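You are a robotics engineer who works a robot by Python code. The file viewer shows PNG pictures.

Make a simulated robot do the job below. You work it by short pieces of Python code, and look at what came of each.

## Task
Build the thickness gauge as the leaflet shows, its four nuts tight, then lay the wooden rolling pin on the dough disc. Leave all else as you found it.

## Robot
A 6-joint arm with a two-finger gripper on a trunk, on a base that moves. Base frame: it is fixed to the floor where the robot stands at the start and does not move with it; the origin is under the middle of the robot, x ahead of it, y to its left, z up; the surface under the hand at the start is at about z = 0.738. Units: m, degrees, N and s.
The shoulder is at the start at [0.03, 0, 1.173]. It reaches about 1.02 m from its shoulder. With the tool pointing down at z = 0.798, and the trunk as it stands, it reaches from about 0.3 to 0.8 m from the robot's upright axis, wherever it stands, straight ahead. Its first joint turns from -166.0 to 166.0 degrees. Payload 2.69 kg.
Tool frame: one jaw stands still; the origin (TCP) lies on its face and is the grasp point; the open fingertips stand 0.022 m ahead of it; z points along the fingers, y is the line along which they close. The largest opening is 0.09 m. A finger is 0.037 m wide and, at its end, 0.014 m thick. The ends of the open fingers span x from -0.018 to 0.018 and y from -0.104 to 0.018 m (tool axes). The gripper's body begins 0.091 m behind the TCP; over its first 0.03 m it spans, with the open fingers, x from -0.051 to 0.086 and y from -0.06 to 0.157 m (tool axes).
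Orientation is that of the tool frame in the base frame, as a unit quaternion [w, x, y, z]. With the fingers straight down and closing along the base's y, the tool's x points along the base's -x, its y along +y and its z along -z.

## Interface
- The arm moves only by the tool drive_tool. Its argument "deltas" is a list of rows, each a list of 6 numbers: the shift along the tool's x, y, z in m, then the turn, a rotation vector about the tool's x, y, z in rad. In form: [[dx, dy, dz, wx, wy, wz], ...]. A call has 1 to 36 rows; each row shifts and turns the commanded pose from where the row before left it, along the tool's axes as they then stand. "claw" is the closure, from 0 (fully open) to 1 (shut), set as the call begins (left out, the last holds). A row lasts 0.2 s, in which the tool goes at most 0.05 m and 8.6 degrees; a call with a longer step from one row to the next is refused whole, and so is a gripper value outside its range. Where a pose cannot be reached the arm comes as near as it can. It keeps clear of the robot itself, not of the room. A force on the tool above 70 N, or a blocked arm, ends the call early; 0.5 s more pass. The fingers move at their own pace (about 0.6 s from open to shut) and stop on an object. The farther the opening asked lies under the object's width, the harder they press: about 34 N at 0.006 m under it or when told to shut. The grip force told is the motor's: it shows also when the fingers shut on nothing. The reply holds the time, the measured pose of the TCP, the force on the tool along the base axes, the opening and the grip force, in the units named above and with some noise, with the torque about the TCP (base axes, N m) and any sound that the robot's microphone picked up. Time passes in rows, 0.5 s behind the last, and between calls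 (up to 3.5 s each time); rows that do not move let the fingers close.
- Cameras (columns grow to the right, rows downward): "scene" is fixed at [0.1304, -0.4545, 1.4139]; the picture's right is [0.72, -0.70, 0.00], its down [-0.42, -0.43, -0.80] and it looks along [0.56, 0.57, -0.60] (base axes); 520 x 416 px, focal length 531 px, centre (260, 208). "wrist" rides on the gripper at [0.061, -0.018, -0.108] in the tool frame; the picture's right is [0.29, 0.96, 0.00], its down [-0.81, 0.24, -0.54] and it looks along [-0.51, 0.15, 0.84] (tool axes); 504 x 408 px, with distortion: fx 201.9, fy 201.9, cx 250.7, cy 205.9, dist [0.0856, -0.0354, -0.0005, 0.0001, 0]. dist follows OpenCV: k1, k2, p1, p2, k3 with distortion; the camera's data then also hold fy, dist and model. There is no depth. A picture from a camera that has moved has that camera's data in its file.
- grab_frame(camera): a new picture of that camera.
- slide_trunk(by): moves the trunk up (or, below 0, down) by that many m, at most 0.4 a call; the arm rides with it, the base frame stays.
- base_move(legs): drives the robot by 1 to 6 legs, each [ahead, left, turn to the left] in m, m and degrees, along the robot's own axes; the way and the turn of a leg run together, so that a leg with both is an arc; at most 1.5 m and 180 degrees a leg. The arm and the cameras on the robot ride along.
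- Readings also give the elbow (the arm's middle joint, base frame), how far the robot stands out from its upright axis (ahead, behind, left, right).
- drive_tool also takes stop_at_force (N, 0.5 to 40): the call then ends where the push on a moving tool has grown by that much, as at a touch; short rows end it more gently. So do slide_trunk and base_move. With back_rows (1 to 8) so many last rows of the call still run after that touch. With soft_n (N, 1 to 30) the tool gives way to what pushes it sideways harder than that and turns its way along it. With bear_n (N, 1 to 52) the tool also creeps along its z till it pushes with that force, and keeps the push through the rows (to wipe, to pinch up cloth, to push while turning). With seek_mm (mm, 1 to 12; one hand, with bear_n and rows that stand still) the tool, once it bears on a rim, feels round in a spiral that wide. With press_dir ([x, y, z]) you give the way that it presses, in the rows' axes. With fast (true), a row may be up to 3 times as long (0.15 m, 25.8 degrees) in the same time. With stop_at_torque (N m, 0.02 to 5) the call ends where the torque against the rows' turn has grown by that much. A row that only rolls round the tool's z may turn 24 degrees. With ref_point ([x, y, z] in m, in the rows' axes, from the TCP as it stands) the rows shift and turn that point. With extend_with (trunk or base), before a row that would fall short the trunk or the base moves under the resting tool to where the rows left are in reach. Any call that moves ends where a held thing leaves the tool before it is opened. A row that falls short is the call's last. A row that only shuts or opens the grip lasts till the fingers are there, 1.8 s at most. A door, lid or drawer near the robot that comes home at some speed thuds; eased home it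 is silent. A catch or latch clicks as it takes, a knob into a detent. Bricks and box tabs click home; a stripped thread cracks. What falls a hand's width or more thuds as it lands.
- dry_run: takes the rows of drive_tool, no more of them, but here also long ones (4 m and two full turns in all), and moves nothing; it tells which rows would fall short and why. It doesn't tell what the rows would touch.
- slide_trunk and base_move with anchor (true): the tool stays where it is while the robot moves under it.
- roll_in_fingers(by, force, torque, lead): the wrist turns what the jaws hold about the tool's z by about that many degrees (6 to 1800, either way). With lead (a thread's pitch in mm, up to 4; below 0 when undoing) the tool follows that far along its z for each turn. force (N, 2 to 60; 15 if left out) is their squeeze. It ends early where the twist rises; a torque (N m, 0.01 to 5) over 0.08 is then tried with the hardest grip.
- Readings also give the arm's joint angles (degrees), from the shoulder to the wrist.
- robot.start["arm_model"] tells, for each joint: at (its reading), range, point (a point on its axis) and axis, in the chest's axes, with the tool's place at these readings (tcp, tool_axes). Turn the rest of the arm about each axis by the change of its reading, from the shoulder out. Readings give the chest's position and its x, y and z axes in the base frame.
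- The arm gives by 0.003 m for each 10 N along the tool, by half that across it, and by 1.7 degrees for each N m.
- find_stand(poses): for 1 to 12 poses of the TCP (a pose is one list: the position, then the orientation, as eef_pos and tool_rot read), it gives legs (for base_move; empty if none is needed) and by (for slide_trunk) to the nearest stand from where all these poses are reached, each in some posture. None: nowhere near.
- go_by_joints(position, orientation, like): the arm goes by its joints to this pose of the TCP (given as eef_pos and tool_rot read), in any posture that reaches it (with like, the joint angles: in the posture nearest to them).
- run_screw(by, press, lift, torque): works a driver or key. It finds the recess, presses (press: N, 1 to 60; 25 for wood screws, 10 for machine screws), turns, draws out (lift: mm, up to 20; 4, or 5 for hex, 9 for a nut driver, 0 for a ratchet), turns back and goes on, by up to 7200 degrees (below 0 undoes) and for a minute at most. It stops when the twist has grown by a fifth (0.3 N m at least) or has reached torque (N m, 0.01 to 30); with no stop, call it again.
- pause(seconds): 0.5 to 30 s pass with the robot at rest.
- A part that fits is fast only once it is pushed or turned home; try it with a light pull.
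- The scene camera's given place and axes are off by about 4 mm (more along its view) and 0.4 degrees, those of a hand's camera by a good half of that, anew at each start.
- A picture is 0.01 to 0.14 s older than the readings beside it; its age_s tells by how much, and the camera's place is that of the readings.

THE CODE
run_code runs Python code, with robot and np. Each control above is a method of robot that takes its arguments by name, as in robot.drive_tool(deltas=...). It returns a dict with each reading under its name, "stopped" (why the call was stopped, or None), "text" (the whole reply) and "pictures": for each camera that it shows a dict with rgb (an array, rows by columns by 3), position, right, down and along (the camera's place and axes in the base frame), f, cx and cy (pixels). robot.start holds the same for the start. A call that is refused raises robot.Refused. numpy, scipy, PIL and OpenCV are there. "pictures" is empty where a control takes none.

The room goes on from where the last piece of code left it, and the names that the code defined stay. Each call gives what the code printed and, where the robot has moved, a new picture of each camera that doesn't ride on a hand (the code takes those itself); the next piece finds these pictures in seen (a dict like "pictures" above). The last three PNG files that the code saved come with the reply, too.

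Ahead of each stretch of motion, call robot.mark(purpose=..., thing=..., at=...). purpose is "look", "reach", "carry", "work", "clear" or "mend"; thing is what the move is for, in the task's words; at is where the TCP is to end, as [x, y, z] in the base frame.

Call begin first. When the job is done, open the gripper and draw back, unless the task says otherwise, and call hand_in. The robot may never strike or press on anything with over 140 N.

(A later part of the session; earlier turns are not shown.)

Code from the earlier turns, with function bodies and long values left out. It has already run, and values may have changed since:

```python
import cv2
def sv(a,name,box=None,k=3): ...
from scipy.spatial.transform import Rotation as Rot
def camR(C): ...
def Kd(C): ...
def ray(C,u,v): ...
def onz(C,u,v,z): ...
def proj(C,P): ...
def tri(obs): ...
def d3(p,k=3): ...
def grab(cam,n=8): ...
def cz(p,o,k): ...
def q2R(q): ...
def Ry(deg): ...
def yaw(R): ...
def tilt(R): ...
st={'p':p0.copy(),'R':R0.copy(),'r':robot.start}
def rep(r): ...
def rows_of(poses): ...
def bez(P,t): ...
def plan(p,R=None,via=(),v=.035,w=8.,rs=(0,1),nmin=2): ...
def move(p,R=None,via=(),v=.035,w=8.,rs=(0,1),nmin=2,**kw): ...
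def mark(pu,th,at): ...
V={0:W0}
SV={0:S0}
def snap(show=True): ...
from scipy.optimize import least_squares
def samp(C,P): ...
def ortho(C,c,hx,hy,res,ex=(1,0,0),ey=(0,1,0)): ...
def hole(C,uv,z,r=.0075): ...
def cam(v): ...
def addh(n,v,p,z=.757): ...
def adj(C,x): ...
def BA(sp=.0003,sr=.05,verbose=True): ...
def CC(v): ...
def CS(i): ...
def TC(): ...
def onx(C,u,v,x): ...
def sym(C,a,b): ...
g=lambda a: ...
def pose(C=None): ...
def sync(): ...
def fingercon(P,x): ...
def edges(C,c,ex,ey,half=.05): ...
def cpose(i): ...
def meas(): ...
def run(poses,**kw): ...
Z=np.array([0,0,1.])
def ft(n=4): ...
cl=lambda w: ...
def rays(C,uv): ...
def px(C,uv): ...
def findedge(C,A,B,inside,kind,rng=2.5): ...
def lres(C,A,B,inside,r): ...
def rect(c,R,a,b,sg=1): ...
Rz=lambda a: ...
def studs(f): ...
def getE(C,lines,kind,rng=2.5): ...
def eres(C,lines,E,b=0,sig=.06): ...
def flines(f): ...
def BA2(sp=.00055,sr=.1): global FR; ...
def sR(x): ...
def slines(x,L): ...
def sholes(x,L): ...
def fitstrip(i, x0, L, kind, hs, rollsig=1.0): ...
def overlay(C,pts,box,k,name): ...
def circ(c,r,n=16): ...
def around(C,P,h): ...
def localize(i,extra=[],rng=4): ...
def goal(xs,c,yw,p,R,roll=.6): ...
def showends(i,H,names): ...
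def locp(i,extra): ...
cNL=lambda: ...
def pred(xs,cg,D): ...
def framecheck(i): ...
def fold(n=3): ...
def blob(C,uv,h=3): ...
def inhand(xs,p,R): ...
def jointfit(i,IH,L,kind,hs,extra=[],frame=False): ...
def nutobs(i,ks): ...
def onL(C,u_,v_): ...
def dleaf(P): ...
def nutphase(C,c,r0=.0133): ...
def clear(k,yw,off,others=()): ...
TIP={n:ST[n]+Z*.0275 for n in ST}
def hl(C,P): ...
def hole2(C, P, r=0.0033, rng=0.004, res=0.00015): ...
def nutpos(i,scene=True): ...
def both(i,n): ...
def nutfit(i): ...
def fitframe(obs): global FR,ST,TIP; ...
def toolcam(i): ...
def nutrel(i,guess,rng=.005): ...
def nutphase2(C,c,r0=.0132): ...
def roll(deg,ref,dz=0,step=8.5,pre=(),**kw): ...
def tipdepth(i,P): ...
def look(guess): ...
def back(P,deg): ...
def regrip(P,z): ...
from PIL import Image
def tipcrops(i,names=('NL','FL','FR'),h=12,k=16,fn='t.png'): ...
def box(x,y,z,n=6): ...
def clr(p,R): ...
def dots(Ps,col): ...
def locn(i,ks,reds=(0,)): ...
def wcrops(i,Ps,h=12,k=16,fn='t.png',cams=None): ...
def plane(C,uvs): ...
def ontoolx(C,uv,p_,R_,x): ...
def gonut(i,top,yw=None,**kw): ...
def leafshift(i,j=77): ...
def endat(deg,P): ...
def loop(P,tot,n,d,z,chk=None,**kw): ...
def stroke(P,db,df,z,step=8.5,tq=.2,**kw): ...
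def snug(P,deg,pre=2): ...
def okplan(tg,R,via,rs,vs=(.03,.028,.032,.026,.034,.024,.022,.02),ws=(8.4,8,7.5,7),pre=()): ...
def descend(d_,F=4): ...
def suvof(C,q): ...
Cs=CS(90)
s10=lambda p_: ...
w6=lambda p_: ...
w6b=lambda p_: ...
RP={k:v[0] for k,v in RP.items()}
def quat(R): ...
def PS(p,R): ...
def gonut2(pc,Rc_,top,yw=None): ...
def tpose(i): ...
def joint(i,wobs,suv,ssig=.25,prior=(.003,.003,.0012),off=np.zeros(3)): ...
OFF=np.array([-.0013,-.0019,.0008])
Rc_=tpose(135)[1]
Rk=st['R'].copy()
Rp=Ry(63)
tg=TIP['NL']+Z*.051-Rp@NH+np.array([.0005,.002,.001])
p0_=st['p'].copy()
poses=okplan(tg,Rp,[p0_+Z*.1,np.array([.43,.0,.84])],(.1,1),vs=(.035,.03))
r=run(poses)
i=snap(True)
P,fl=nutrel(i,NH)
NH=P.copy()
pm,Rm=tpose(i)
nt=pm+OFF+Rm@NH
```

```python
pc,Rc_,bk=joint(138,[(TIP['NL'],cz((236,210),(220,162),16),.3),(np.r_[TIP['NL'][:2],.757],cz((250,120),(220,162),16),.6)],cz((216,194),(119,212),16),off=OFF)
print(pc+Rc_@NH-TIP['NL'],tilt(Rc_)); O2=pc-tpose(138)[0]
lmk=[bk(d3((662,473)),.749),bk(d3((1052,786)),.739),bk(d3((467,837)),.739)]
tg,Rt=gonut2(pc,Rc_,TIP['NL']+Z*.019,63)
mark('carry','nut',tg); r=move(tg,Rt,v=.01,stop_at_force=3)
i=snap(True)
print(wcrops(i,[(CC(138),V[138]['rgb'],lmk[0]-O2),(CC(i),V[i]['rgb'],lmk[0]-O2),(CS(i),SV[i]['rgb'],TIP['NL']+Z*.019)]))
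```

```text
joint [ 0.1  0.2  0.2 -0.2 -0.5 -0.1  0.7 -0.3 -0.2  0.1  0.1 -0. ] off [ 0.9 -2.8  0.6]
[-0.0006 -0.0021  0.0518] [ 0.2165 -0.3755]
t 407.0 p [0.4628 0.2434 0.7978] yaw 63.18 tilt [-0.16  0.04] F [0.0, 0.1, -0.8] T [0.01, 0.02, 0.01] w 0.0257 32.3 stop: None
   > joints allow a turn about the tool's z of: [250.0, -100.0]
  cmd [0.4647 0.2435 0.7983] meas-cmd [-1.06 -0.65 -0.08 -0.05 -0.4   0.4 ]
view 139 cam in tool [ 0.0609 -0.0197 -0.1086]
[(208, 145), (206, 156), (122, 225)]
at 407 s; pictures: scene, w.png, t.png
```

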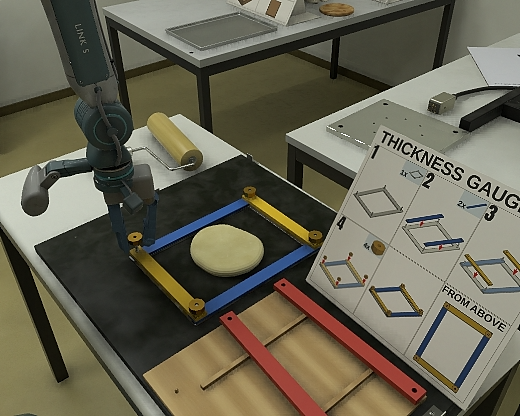

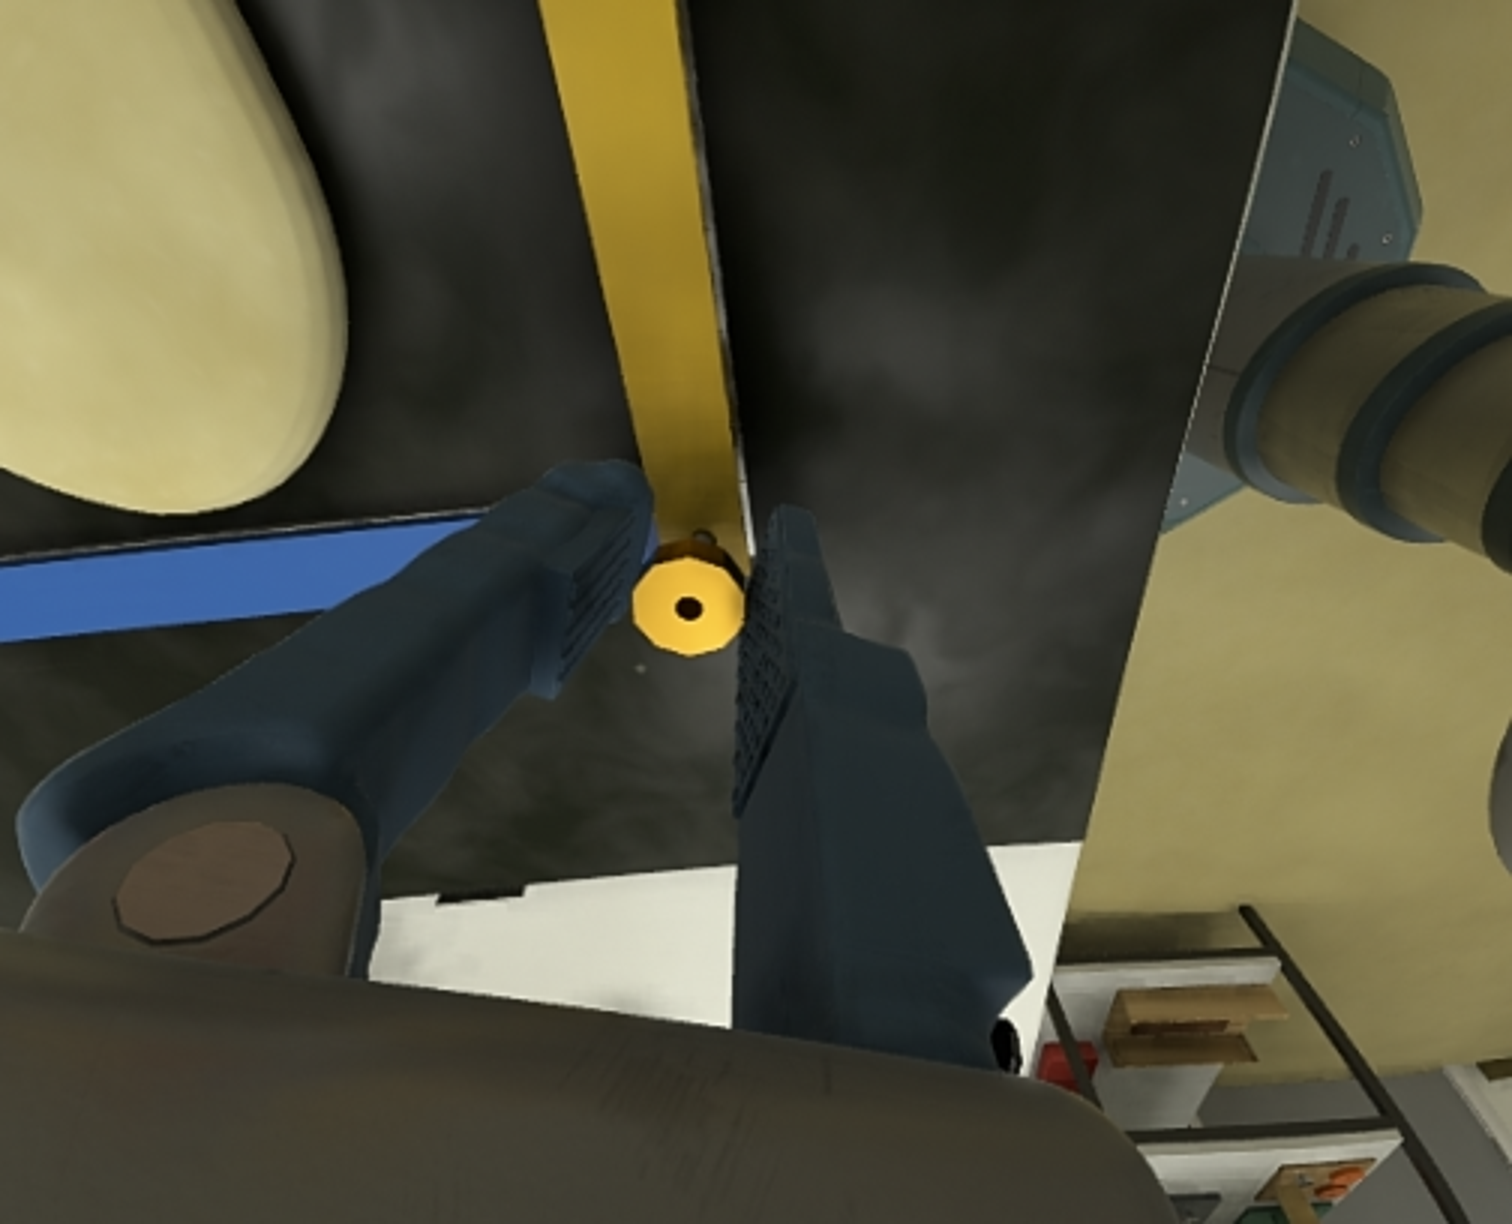

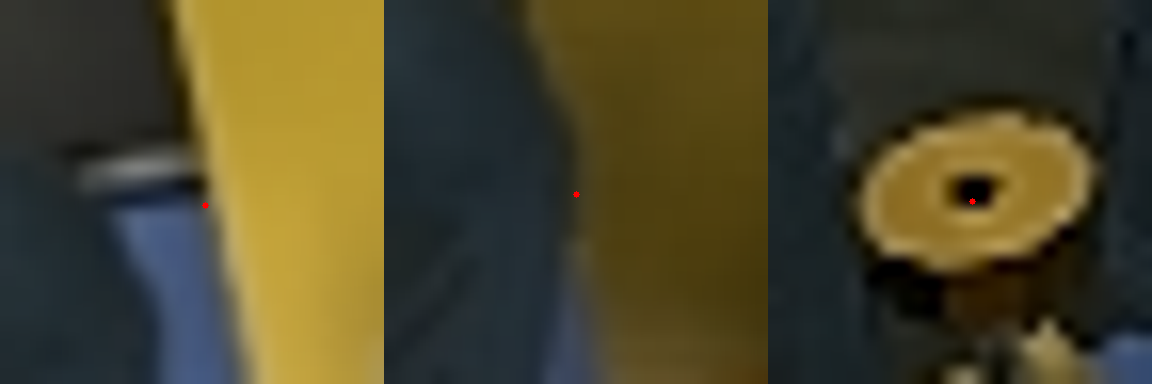

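```python
he=bk(cz((254,50),(220,162),16),.757)
pc,Rc_,_=joint(139,[(he,d3((703,529)),.5),(lmk[1],d3((1084,841)),.8),(lmk[2],d3((436,900)),1.2)],cz((974-768,191),(122,225),16),off=O2,prior=(.001,.001,.001))
e_=pc+Rc_@NH-TIP['NL']; print(e_)
if np.linalg.norm(e_[:2])<.0025:
    lat=-np.r_[e_[:2],0]*.85; p0_=st['p'].copy(); Rk=st['R'].copy(); h=e_[2]-.0037
    zs=[.001]+list(np.linspace(.001,h-.002,7)[1:])+[h-.001,h]
    mark('carry','nut',p0_+lat-Z*zs[-1])
    r=run([(p0_+lat-Z*z_,Rk) for z_ in zs],stop_at_force=6)
    i,P=look(NH); sv(V[i]['rgb'],'w.png',(170,130,300,240),8)
```

```text
joint [-0.6  0.5  0.9  0.3 -0.1 -0.7  0.4 -0.8 -0.9  0.3 -0.3  0.2  0.4  0.3] off [ 0.  -2.5  0.2]
[0.0008 0.0002 0.0204]
t 409.2 p [0.4624 0.2417 0.7834] yaw 63.19 tilt [0.04 0.16] F [-0.8, -1.1, 1.6] T [0.05, 0.01, 0.0] w 0.0257 32.0 stop: stopped in row 9: the force on the tool changed by as much as was asked; the commanded pose now lies on the row's line, as far along as the tool got
   > joints allow a turn about the tool's z of: [260.0, -100.0]
   > stopped in row 9: the force on the tool changed by as much as was asked; the commanded pose now lies on the row's line, as far along as the tool got
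  cmd [0.464  0.2433 0.7817] meas-cmd [-2.21 -1.62  1.72  0.07 -0.33  0.29]
  cmd now [0.464  0.2433 0.7834]
view 140 cam in tool [ 0.0612 -0.0165 -0.1077]
  nut in tool [ -9.56 -12.96   7.66] hole off [0. 0.] flat off -13.3 cost 28
  top z 0.7757  tip depth 5.0
at 409 s; pictures: scene, w.png
```

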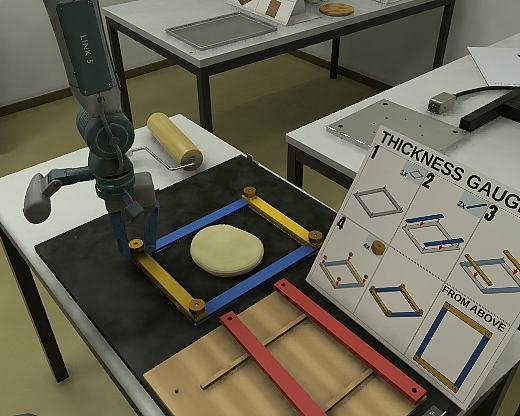

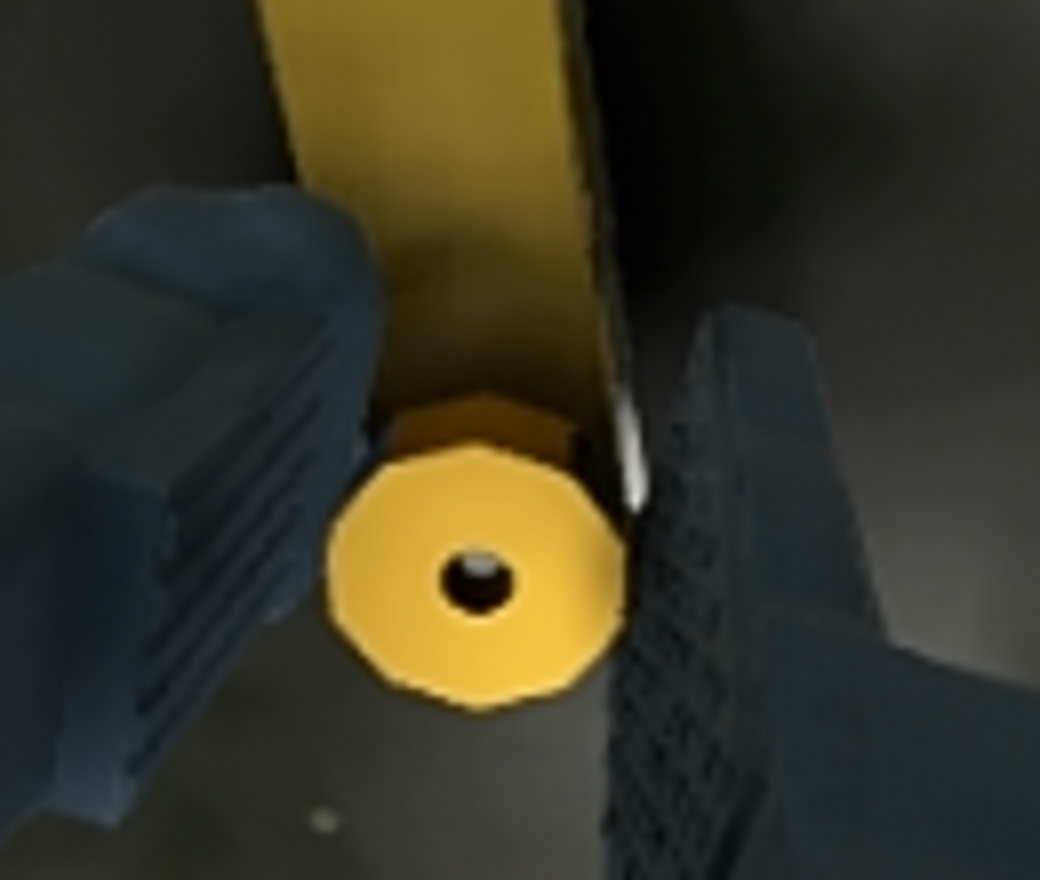

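```python
mark('work','nut',endat(243,P))
r=roll(243,[P[0],P[1],0],dz=.0007,stop_at_torque=.3); print(r['joint angles'])
i,P=look(P); tot=243
if not r['stopped']:
    i,P,r,tot=loop(P,tot,1,297,.0066,tq=.3); print(r['joint angles'])
sv(V[i]['rgb'],'w.png',(170,130,300,240),6)
```

```text
t 415.5 p [0.4899 0.2323 0.7825] yaw -180.00 tilt [-0.11 -0.23] F [-1.8, 1.1, -3.4] T [-0.03, -0.03, 0.02] w 0.0257 31.9 stop: None
   > joints allow a turn about the tool's z of: [10.0, -340.0]
  cmd [0.4894 0.2329 0.7825] meas-cmd [-0.94 -0.61 -0.19  0.12 -0.6   0.11]
[16.1, 52.4, 0.0, 120.6, -1.0, 6.6, 164.2]
view 141 cam in tool [ 0.0579 -0.0179 -0.1073]
  nut in tool [ -9.74 -12.95   7.84] hole off [0.15 0.  ] flat off -13.1 cost 28
  top z 0.7745  tip depth 4.5
t 420.5 p [0.4676 0.2293 0.7839] yaw 117.33 tilt [-0.1   0.06] F [0.2, -0.5, 0.9] T [0.05, -0.02, 0.04] w 0.0334 0.1 stop: None
  nut in tool [ -9.34 -16.81   9.17] hole off [0.15 0.  ] flat off -3.5 cost 24
  top z 0.7753  tip depth 4.7
t 421.1 p [0.4665 0.2391 0.781 ] yaw 117.07 tilt [-0.2   0.12] F [-1.9, -0.3, 1.1] T [0.01, 0.0, 0.0] w 0.0334 0.0 stop: None
t 421.6 p [0.4669 0.2393 0.7808] yaw 117.07 tilt [-0.2   0.12] F [1.5, -0.2, 0.5] T [-0.07, 0.09, -0.02] w 0.0257 20.5 stop: None
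  nut in tool [  0.07 -12.93   6.08] hole off [0. 0.] flat off -2.4 cost 15
  top z 0.7758  tip depth 4.8
t 429.6 p [0.4786 0.2311 0.7801] yaw -179.77 tilt [-0.23 -0.12] F [0.9, -3.4, -4.0] T [-0.05, -0.01, -0.04] w 0.0241 20.3 stop: None
  nut in tool [ -0.82 -12.27   6.7 ] hole off [0. 0.] flat off -13.2 cost 46
  top z 0.7738  tip depth 4.1
== total 540 [0.4773 0.2434 0.7738] [ 0. -0.]
[16.6, 52.4, 0.0, 122.0, -1.6, 5.3, 164.1]
at 430 s; pictures: scene, w.png
```

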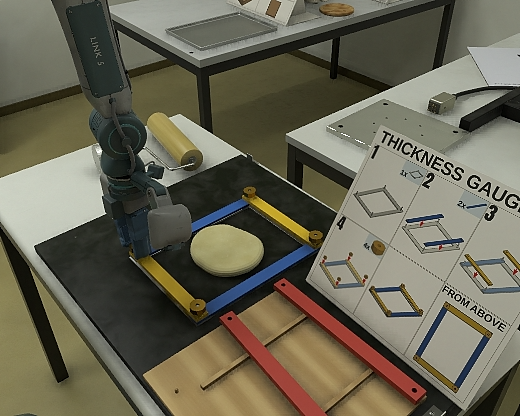

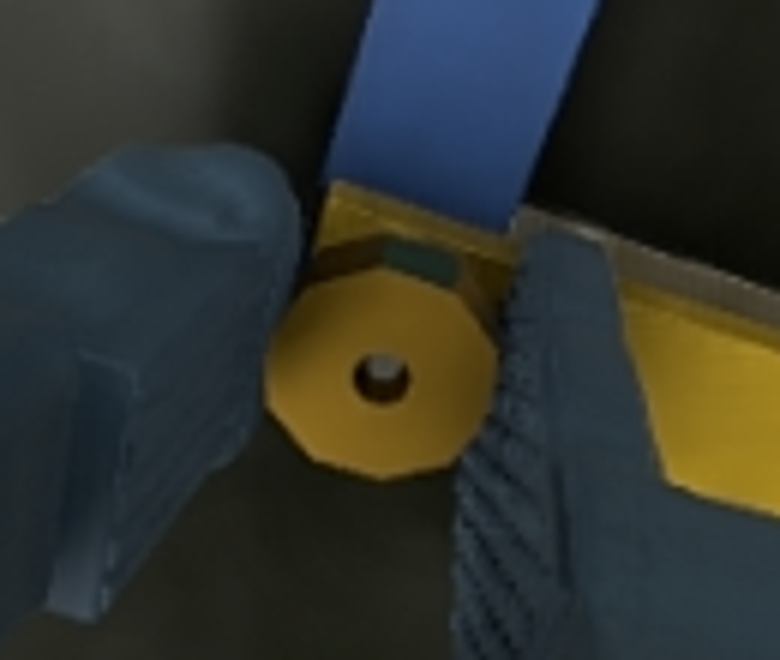

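```python
i,P,r,tot=loop(P,tot,1,315,.0072,tq=.3,step=9.2,fast=True)
if not r['stopped']:
    i,P,r,g_=stroke(P,315,299,.0077,tq=.3,claw=cl(.016)); tot+=g_; print(tot,r['joint angles'])
sv(V[i]['rgb'],'w.png',(170,130,300,240),6)
```

```text
t 436.0 p [0.4654 0.2313 0.7795] yaw 135.23 tilt [-0.02  0.26] F [0.4, 0.2, 0.1] T [0.01, -0.01, -0.01] w 0.0341 0.0 stop: None
  nut in tool [  0.57 -17.37   7.29] hole off [0.15 0.  ] flat off 13.6 cost 20
  top z 0.7730  tip depth 3.8
t 436.6 p [0.4709 0.2336 0.7817] yaw 135.23 tilt [-0.17  0.19] F [-0.1, -0.7, -0.3] T [-0.01, 0.0, -0.01] w 0.0341 0.1 stop: None
t 437.4 p [0.4711 0.2341 0.7813] yaw 135.08 tilt [-0.32  0.13] F [0.8, -0.1, 0.5] T [0.0, 0.07, -0.02] w 0.0238 22.9 stop: None
  nut in tool [ -0.42 -12.23   7.61] hole off [0.15 0.  ] flat off 13.2 cost 59
  top z 0.7726  tip depth 4.0
t 444.8 p [0.4792 0.2309 0.7804] yaw -179.77 tilt [-0.11 -0.11] F [0.9, 3.5, 0.2] T [-0.03, -0.06, -0.02] w 0.0238 20.3 stop: None
  nut in tool [ -0.51 -12.27   7.93] hole off [0.3 0. ] flat off 12.8 cost 64
  top z 0.7727  tip depth 3.1
== total 855 [0.4783 0.2432 0.7727] [-0. -0.]
t 450.1 p [0.466  0.2313 0.7813] yaw 135.69 tilt [-0.06  0.15] F [-0.1, 0.3, 0.5] T [-0.01, -0.02, 0.0] w 0.034 0.0 stop: None
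   > joints allow a turn about the tool's z of: [330.0, -30.0]
  cmd [0.4668 0.2311 0.7812] meas-cmd [-0.95  0.47  1.21  0.15 -0.28  0.75]
view 148 cam in tool [ 0.0602 -0.0179 -0.1099]
  nut in tool [  0.52 -17.31   9.96] hole off [0.15 0.  ] flat off 4.6 cost 20
  top z 0.7725  tip depth 3.1
t 450.7 p [0.47   0.2331 0.7786] yaw 135.33 tilt [-0.06  0.15] F [0.5, 0.2, 0.3] T [0.0, -0.03, -0.04] w 0.034 0.1 stop: None
   > joints allow a turn about the tool's z of: [330.0, -30.0]
  cmd [0.4691 0.2341 0.7802] meas-cmd [ 0.81 -0.67 -0.41  0.22 -0.27  0.37]
t 451.5 p [0.4705 0.2335 0.7798] yaw 135.23 tilt [-0.08  0.4 ] F [1.8, 2.7, 0.2] T [-0.07, 0.08, 0.03] w 0.0241 21.6 stop: None
   > mean force: [0.56, 0.85, 0.2]
   > joints allow a turn about the tool's z of: [330.0, -30.0]
  cmd [0.4691 0.2341 0.7802] meas-cmd [ 0.35 -0.32 -0.79  0.15 -0.07  0.45]
view 149 cam in tool [ 0.0589 -0.0168 -0.1068]
  nut in tool [ -0.48 -12.27   6.93] hole off [0.15 0.  ] flat off 4.5 cost 29
  top z 0.7732  tip depth 3.1
t 458.5 p [0.4874 0.2346 0.7789] yaw -125.59 tilt [-0.2 -0.1] F [-1.3, 1.4, 0.3] T [-0.13, 0.01, -0.18] w 0.0241 33.3 stop: stopped in row 32: the torque grew by the amount asked; the commanded pose is now the measured one
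   > joints allow a turn about the tool's z of: [60.0, -280.0]
   > stopped in row 32: the torque grew by the amount asked; the commanded pose is now the measured one
  cmd [0.4877 0.2363 0.7794] meas-cmd [-0.36 -0.53 -0.39  0.08 -0.34 -0.01]
view 150 cam in tool [ 0.0627 -0.0191 -0.1079]
  nut in tool [ -0.48 -12.09   7.9 ] hole off [0.15 0.  ] flat off 4.7 cost 70
  top z 0.7711  tip depth 2.4
1115.4031974610652 [15.7, 52.8, 0.0, 120.6, -1.7, 6.3, 110.9]
at 459 s; pictures: scene, w.png
```

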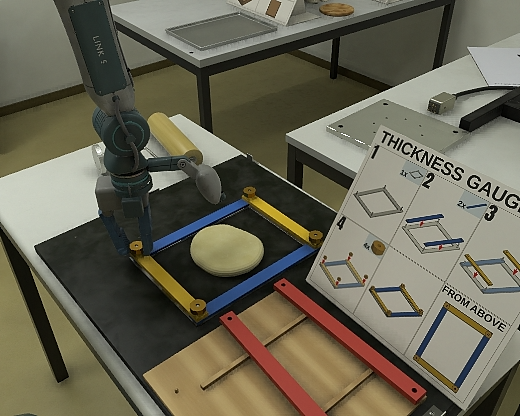

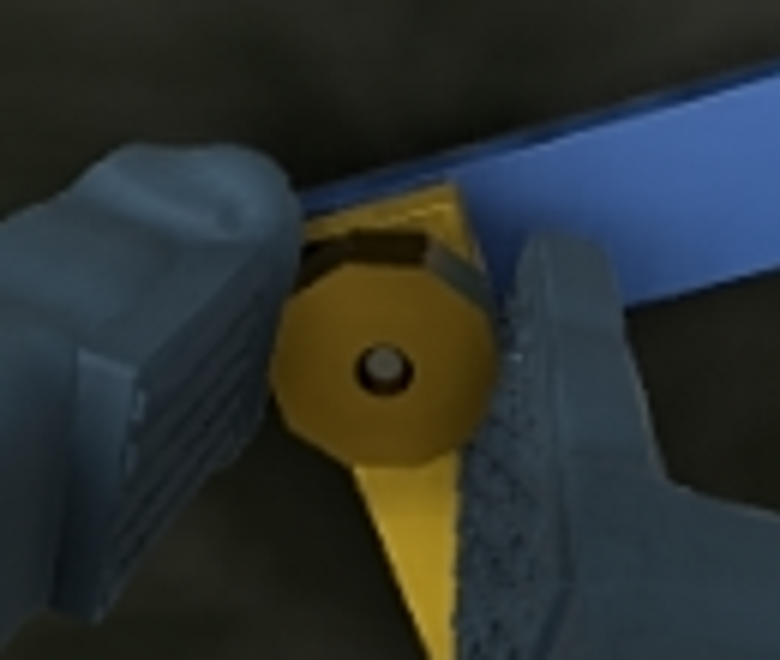

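```python
i,P,r=snug(P,24,0); print(r['joint angles'])
print(tipcrops(i,('NR','FR','FL')),leafshift(i))
```

```text
nut in tool [ -0.47 -12.09   7.88] hole off [0.15 0.  ] flat off 4.7 cost 69
t 461.4 p [0.485  0.231  0.7788] yaw -148.68 tilt [-0.36  0.02] F [1.9, -1.4, 0.5] T [-0.11, -0.11, 0.31] w 0.0257 33.9 stop: None
   > joints allow a turn about the tool's z of: [40.0, -310.0]
  cmd [0.4838 0.2322 0.7791] meas-cmd [ 1.41 -0.15  0.21 -0.01 -0.43  0.93]
view 151 cam in tool [ 0.062  -0.0195 -0.1087]
  nut in tool [ -0.6  -12.98   7.53] hole off [0.15 0.  ] flat off -12.9 cost 40
  top z 0.7717  tip depth 2.4
  nut in tool [ -0.59 -12.98   7.53] hole off [0.15 0.  ] flat off -12.9 cost 40
hand turned 23.1, slip 17.6, nut turned 5.5
[16.2, 52.7, 0.0, 120.9, -2.3, 6.1, 134.0]
{'NR': (184, 293), 'FR': (303, 223), 'FL': (237, 178)} [0. 0.]
at 461 s; pictures: scene, t.png
```

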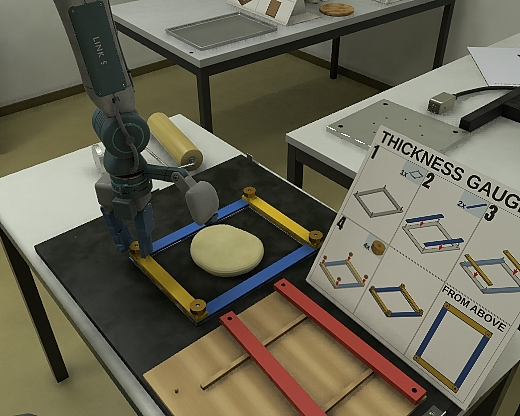

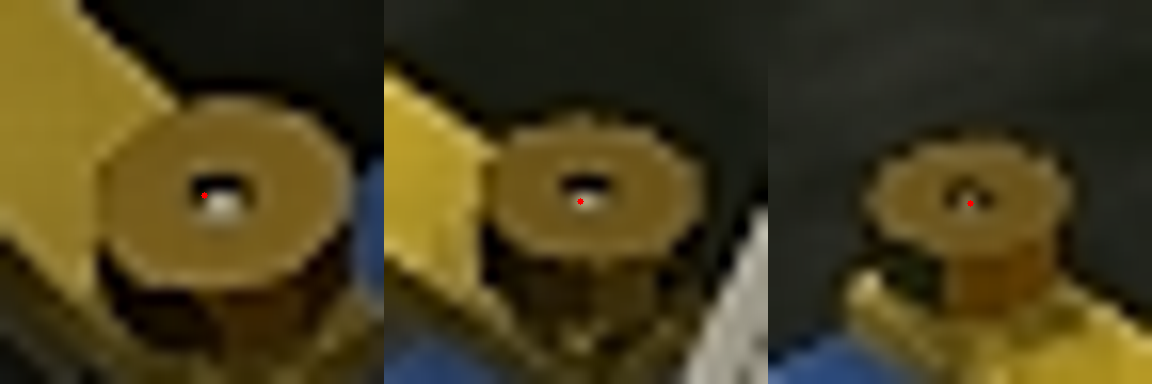

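```python
def toolortho(C,img,p_,R_,x,yr=(-.11,.03),zr=(-.11,.04),res=.0002):
    ys=np.arange(*yr,res); zs=np.arange(*zr,res); Y,Zz=np.meshgrid(ys,zs)
    Pw=p_+np.stack([np.full(Y.size,x),Y.ravel(),Zz.ravel()],1)@R_.T
    uv=np.array(proj(C,Pw)).reshape(-1,2).astype(np.float32)
    im=cv2.remap(np.clip(img*1.8,0,255).astype(np.uint8),uv[:,0].reshape(Y.shape),uv[:,1].reshape(Y.shape),cv2.INTER_CUBIC)
    for y in np.arange(-.1,.03,.01):
        for z in np.arange(-.1,.04,.01):
            cv2.circle(im,(int((y-yr[0])/res),int((z-zr[0])/res)),3 if abs(y)<1e-6 or abs(z)<1e-6 else 1,(255,0,0),-1)
    return im
ims=[]
for j in (113,0):
    p_,R_=tpose(j); ims.append(toolortho(CC(j),V[j]['rgb'],p_,R_,.018))
Image.fromarray(np.hstack(ims)).save('w.png')
p_,R_=tpose(138); Image.fromarray(toolortho(CS(138),SV[138]['rgb'],p_+O2,R_,.018)).save('s.png')
print(robot.start['gripper_width'])
```

```text
0.0902
at 461 s; pictures: w.png, s.png
```

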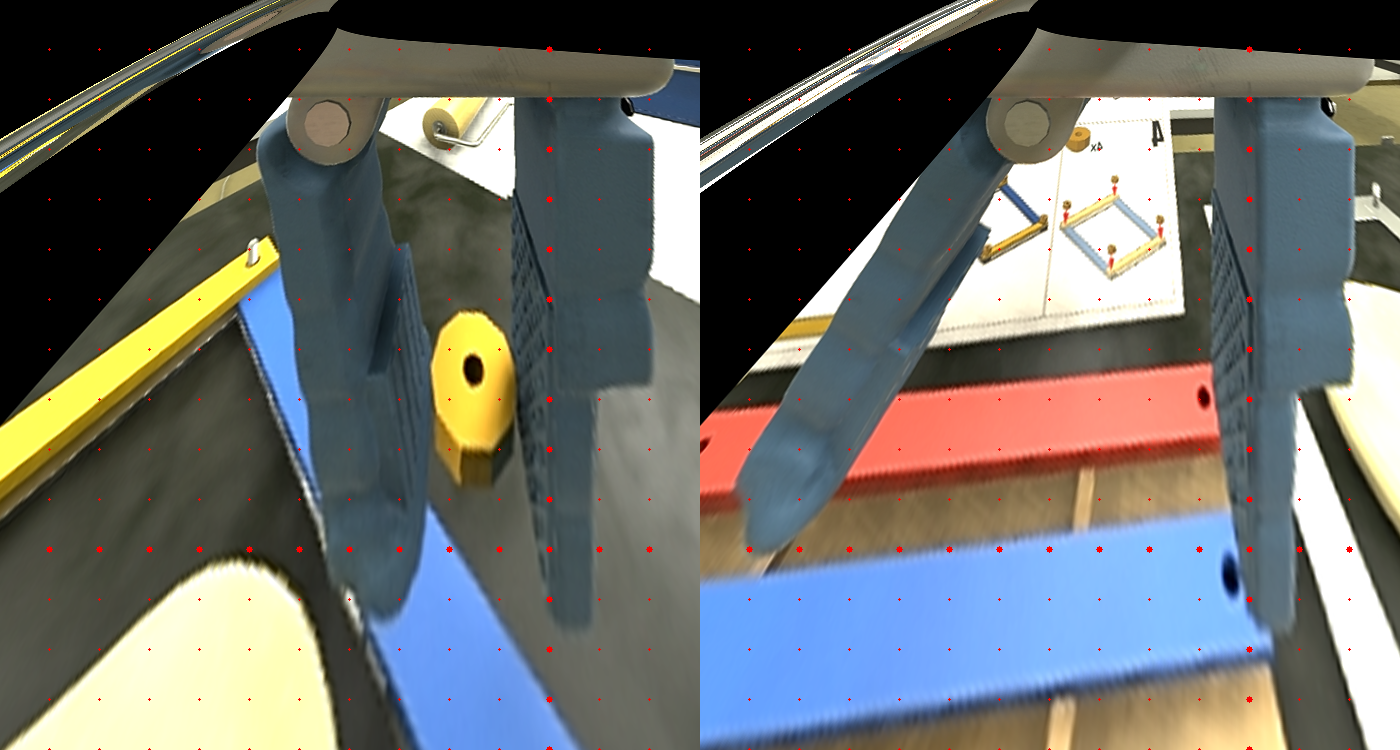

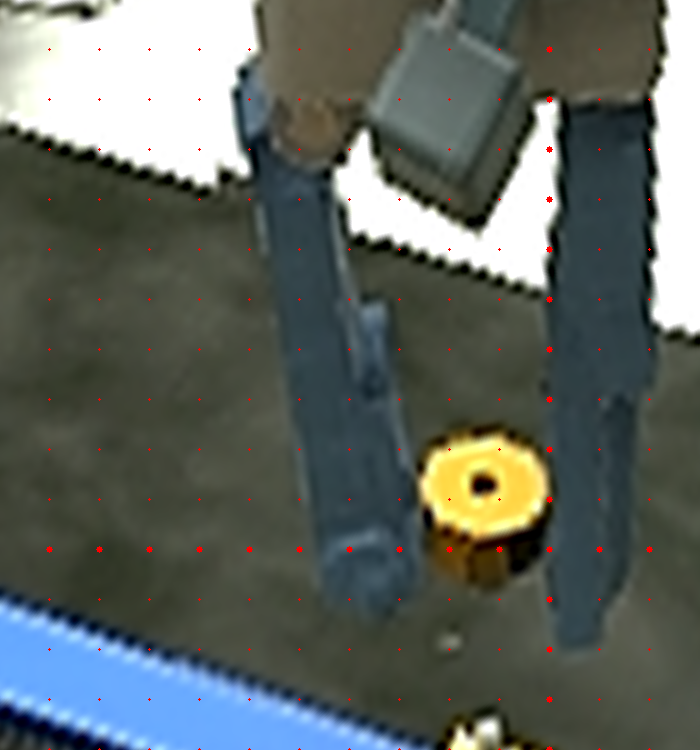

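```python
def CO(i,off=None):
    C=dict(CC(i)); C['position']=np.array(C['position'])+(OFF if off is None else off); return C
print(proj(CC(114),RP['b2']),proj(CO(114),RP['b2']))
RQ={}
RQ['endc']=tri([(Cs,*s10((1170,603))),(CC(77),*w6((436,250))),(CC(78),*d3((1122,1080))),(CO(113),*d3((546,910)))])
RQ['b2']=tri([(Cs,*s10((958,697))),(CO(113),*d3((648,890))),(CO(114),*d3((943,492))),(CO(116),*d3((1033,895)))])
RQ['b3']=tri([(Cs,*s10((700,475))),(CO(113),*d3((722,1003))),(CO(114),*d3((990,757))),(CO(116),*d3((1054,1041)))])
RQ['h1']=tri([(Cs,*s10((562,508))),(CO(114),*d3((1075,753))),(CO(116),*d3((1124,1039)))])
for k,v in RQ.items(): print(k,v)
RQ={k:v[0] for k,v in RQ.items()}
# silhouette fit: x = near end (3), azimuth, radius, length, flange dist, flange r, flange z, thickness
def pinpts(x):
    e=x[:3]; a=np.array([np.cos(x[3]),np.sin(x[3]),0]); h=np.array([-a[1],a[0],0]); return e,a,h
sil=[(Cs,s10(p_)) for p_ in ((735,290),(900,485),(1050,660),(935,172),(1080,335),(1240,505))]+[(CC(77),w6(p_)) for p_ in ((360,345),(540,565),(630,300),(715,440))]+[(CO(114),d3((862,600))),(CO(114),d3((718,680))),(CO(113),d3((640,975))),(CO(113),d3((515,985)))]
rim0=[(Cs,s10(p_)) for p_ in ((1281,590),(1185,499),(1058,620),(1150,710))]+[(CC(77),w6(p_)) for p_ in ((288,215),(400,139),(600,270),(480,367))]+[(CO(113),d3(p_)) for p_ in ((494,935),(565,865),(604,895),(530,965))]
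rim1=[(Cs,s10(p_)) for p_ in ((835,122),(765,148))]+[(CC(77),w6((675,637)))]
def f(x):
    e,a,h=pinpts(x); res=[]
    for C,uv in sil:
        d=np.array(ray(C,*uv)); n=np.cross(d,a); n/=np.linalg.norm(n); res.append(abs(n@(e-np.array(C['position'])))-x[4])
    for L_,c in ((rim0,e),(rim1,e+a*x[5])):
        for C,uv in L_:
            d=np.array(ray(C,*uv)); o=np.array(C['position']); q=o+d*((c-o)@a)/(d@a); res.append(np.linalg.norm(q-c)-x[4])
    return np.array(res)*1e3
s_=least_squares(f,np.r_[RQ['endc'],np.radians(76),.028,.22],x_scale=1e-3); PX=s_.x; print(PX,np.degrees(PX[3]),np.round(s_.fun,1))
e,a,h=pinpts(PX)
for k in RQ: print(k,np.round([(RQ[k]-e)@a,(RQ[k]-e)@h,(RQ[k]-e)[2]],4))
```

```text
[[315.8222 160.8463]] [[314.7284 162.7944]]
endc (array([0.7568, 0.4354, 0.7503]), [array([-0.1, -0.1]), array([-0.9, -0.4]), array([0.5, 0.6]), array([ 0.1, -0.2])])
b2 (array([0.6952, 0.4359, 0.7522]), [array([-0.3, -0.5]), array([-0.1, -1.2]), array([ 1. , -0.4]), array([-0.9,  0.5])])
b3 (array([0.707 , 0.56  , 0.7527]), [array([-0.7,  0.2]), array([-0.8,  1.1]), array([-0.2, -0.7]), array([-0.3, -0.5])])
h1 (array([0.6746, 0.5687, 0.7543]), [array([-0.3, -0.2]), array([-0.3, -0.9]), array([-0.2,  0.4])])
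[0.7555 0.435  0.7509 1.3288 0.029  0.2215] 76.13300003961035 [ 0.3  0.6  0.5  1.8 -0.1 -0.4 -0.4 -0.1 -0.3  1.8 -0.1  1.2  0.6  0.9  1.1 -2.  -1.7 -0.3  0.  -0.6 -0.6 -0.6 -1.1 -2.1  1.5 -0.1 -0.1 -0.2  0.6]
endc [ 0.0006 -0.0012 -0.0006]
b2 [-0.0135  0.0587  0.0014]
b3 [0.1097 0.077  0.0018]
h1 [0.1104 0.1105 0.0034]
at 461 s; pictures: none, as the robot has not moved
```

```python
cp=e+a*.111
# flange front-face rim (view 114, 116) and back-face rim (scene)
ff=[(CO(114),d3(p_)) for p_ in ((1216,700),(1255,650),(1310,680),(1348,770),(1305,826),(1250,795))]
fb=[(Cs,s10(p_)) for p_ in ((168,490),(190,600),(265,733),(240,565),(185,452))]+[(CO(114),d3(p_)) for p_ in ((1386,770),(1350,680))]
def f(x):
    res=[]
    for L_,hh in ((ff,x[0]),(fb,x[1])):
        c=cp+h*hh+Z*x[3]
        for C,uv in L_:
            d=np.array(ray(C,*uv)); o=np.array(C['position']); q=o+d*((c-o)@h)/(d@h); res.append((np.linalg.norm(q-c)-x[2])*min(1,abs(d@h)*2))
    return np.array(res)*1e3
s_=least_squares(f,[.18,.195,.035,.006],x_scale=1e-3); FX=s_.x; print(FX,np.round(s_.fun,1),cp)
# dough outline from wrist views
dp=[onz(CO(113),*d3(p_),.752) for p_ in ((120,50),(200,215),(330,345),(420,422),(530,444),(640,390),(692,200),(660,20))]+[onz(CO(138,O2),*d3(p_),.752) for p_ in ((20,365),(130,447),(260,482),(380,425),(409,300),(350,90))]+[onz(CC(77),*d3(p_),.752) for p_ in ((1100,35),(1000,280),(1040,425),(1140,468),(1260,491),(1400,440))]
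dp=np.array(dp); s_=least_squares(lambda x:np.linalg.norm(dp[:,:2]-x[:2],axis=1)-x[2],[.607,.138,.067]); print('dough',s_.x,np.round(s_.fun*1e3))
DC=s_.x
sv(np.mean([SV[j]['rgb'] for j in (114,115,116,117,138,139)],0),'s.png',(170,205,290,300),11)
```

```text
[0.1838 0.194  0.0345 0.0063] [-1.3  0.5 -0.6 -1.3 -1.  -0.1 -0.   2.7  0.5  3.3  0.6  0.6  1.1] [0.7821 0.5428 0.7509]
dough [0.6056 0.1402 0.0694] [ 2. -4. -8.  1.  4.  4. -3. -5. -4.  2.  4.  1. -2. -2.  6.  6.  1. -7.  1.  5.]
at 461 s; pictures: s.png
```

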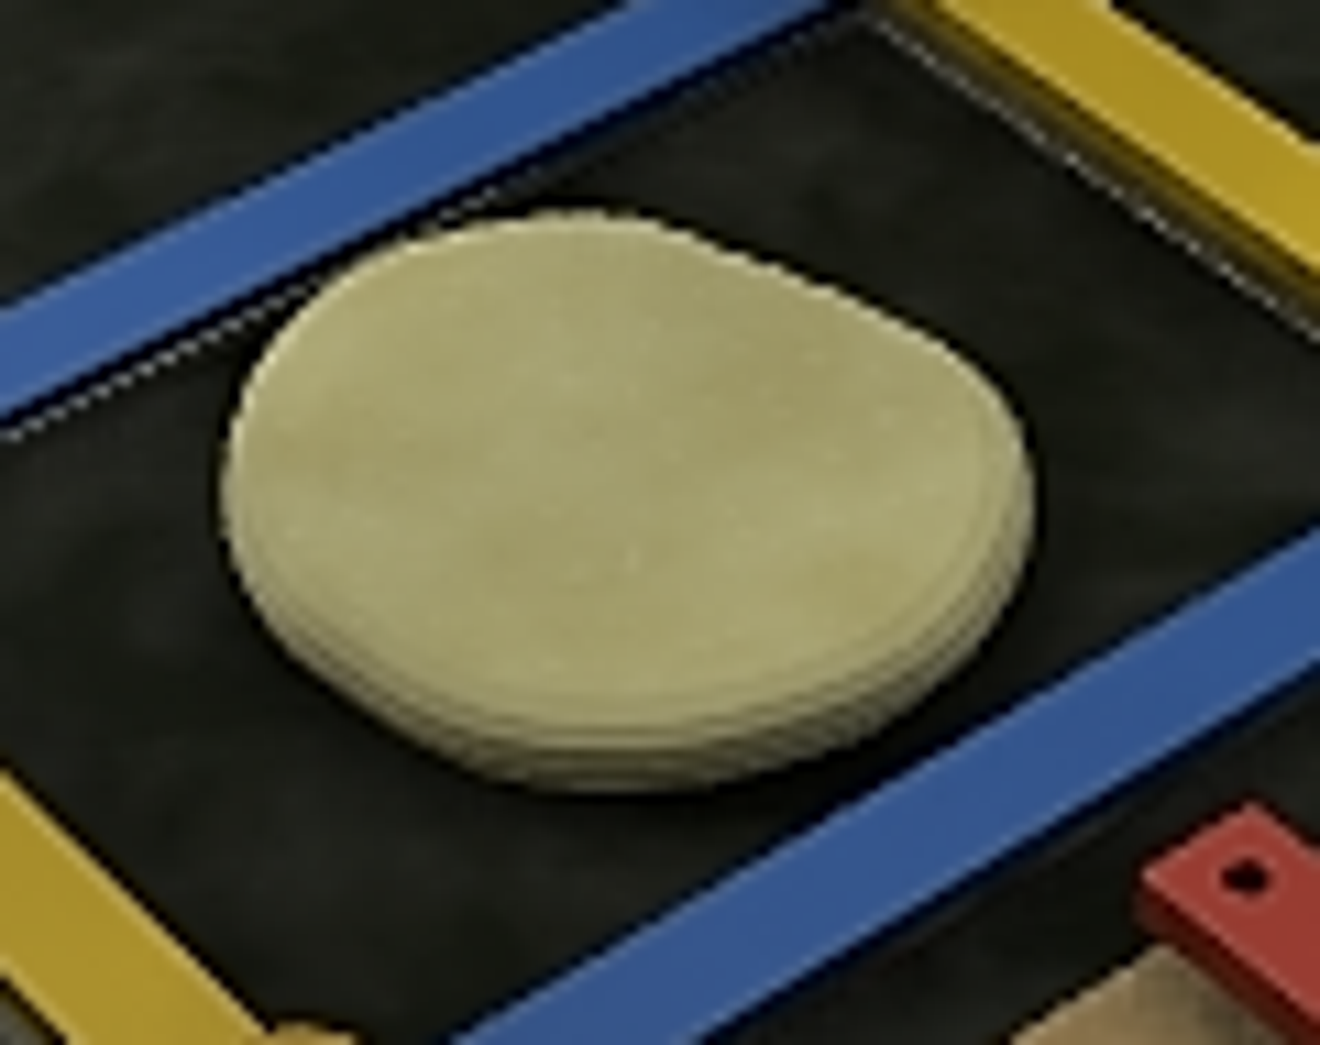

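```python
def Rx(d): return Rot.from_rotvec([np.radians(d),0,0]).as_matrix()
Rg=Ry(np.degrees(PX[3])-180)@Rx(-5); CG=np.array([0,-.0318,-.003])
tg=cp-Rg@(CG+np.array([0,0,.068]))-OFF
p0_,R0_=st['p'].copy(),st['R'].copy()
pa=p0_+R0_[:,1]*.0015
pre=[(pa,R0_),(pa,R0_),(pa+Z*.008,R0_),(pa+Z*.022,R0_)]
poses=okplan(tg,Rg,[pa+np.array([.01,.01,.06]),tg+np.array([-.02,-.02,.035])],(.1,.9),vs=(.04,.035),pre=pre)
print(np.round([p_ for p_,_ in poses],3))
print(robot.dry_run(deltas=rows_of(pre+poses+[(cp-Rg@CG-OFF,Rg)]))['text'])
mark('clear','nut',pre[-1][0]); run(pre,claw=cl(.032))
mark('reach','wooden rolling pin',tg); r=run(poses,claw=cl(.069)); print(r['joint angles'])
i=snap(True); sv(SV[i]['rgb'],'s.png',(75,60,255,195),7)
```

```text
ok 0.04 8.4 14
[[0.493 0.237 0.809]
 [0.51  0.254 0.817]
 [0.537 0.279 0.825]
 [0.564 0.305 0.829]
 [0.592 0.331 0.833]
 [0.619 0.357 0.835]
 [0.646 0.384 0.837]
 [0.674 0.41  0.838]
 [0.701 0.436 0.838]
 [0.729 0.462 0.837]
 [0.756 0.488 0.835]
 [0.783 0.514 0.83 ]
 [0.801 0.531 0.824]
 [0.809 0.538 0.818]]
every row is in reach
t 462.5 p [0.4848 0.2324 0.8012] yaw -149.15 tilt [-0.39  0.13] F [0.9, 0.4, 0.5] T [0.04, 0.02, -0.01] w 0.0313 0.1 stop: None
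   > joints allow a turn about the tool's z of: [40.0, -310.0]
  cmd [0.486  0.2308 0.8013] meas-cmd [-2.4   0.76  0.35  0.12 -0.3   0.4 ]
t 466.3 p [0.8057 0.542  0.8186] yaw -103.25 tilt [-1.19 -5.33] F [0.5, 0.5, -0.2] T [-0.02, 0.02, 0.01] w 0.0686 0.0 stop: None
   > joints allow a turn about the tool's z of: [50.0, -290.0]
  cmd [0.8086 0.5385 0.8176] meas-cmd [-2.92  3.12  1.48  0.04 -0.25  0.64]
[-15.5, 74.8, 0.0, 49.9, -3.1, 50.3, 119.9]
view 152 cam in tool [ 0.0599 -0.0173 -0.1087]
at 466 s; pictures: scene, w.png, s.png
```

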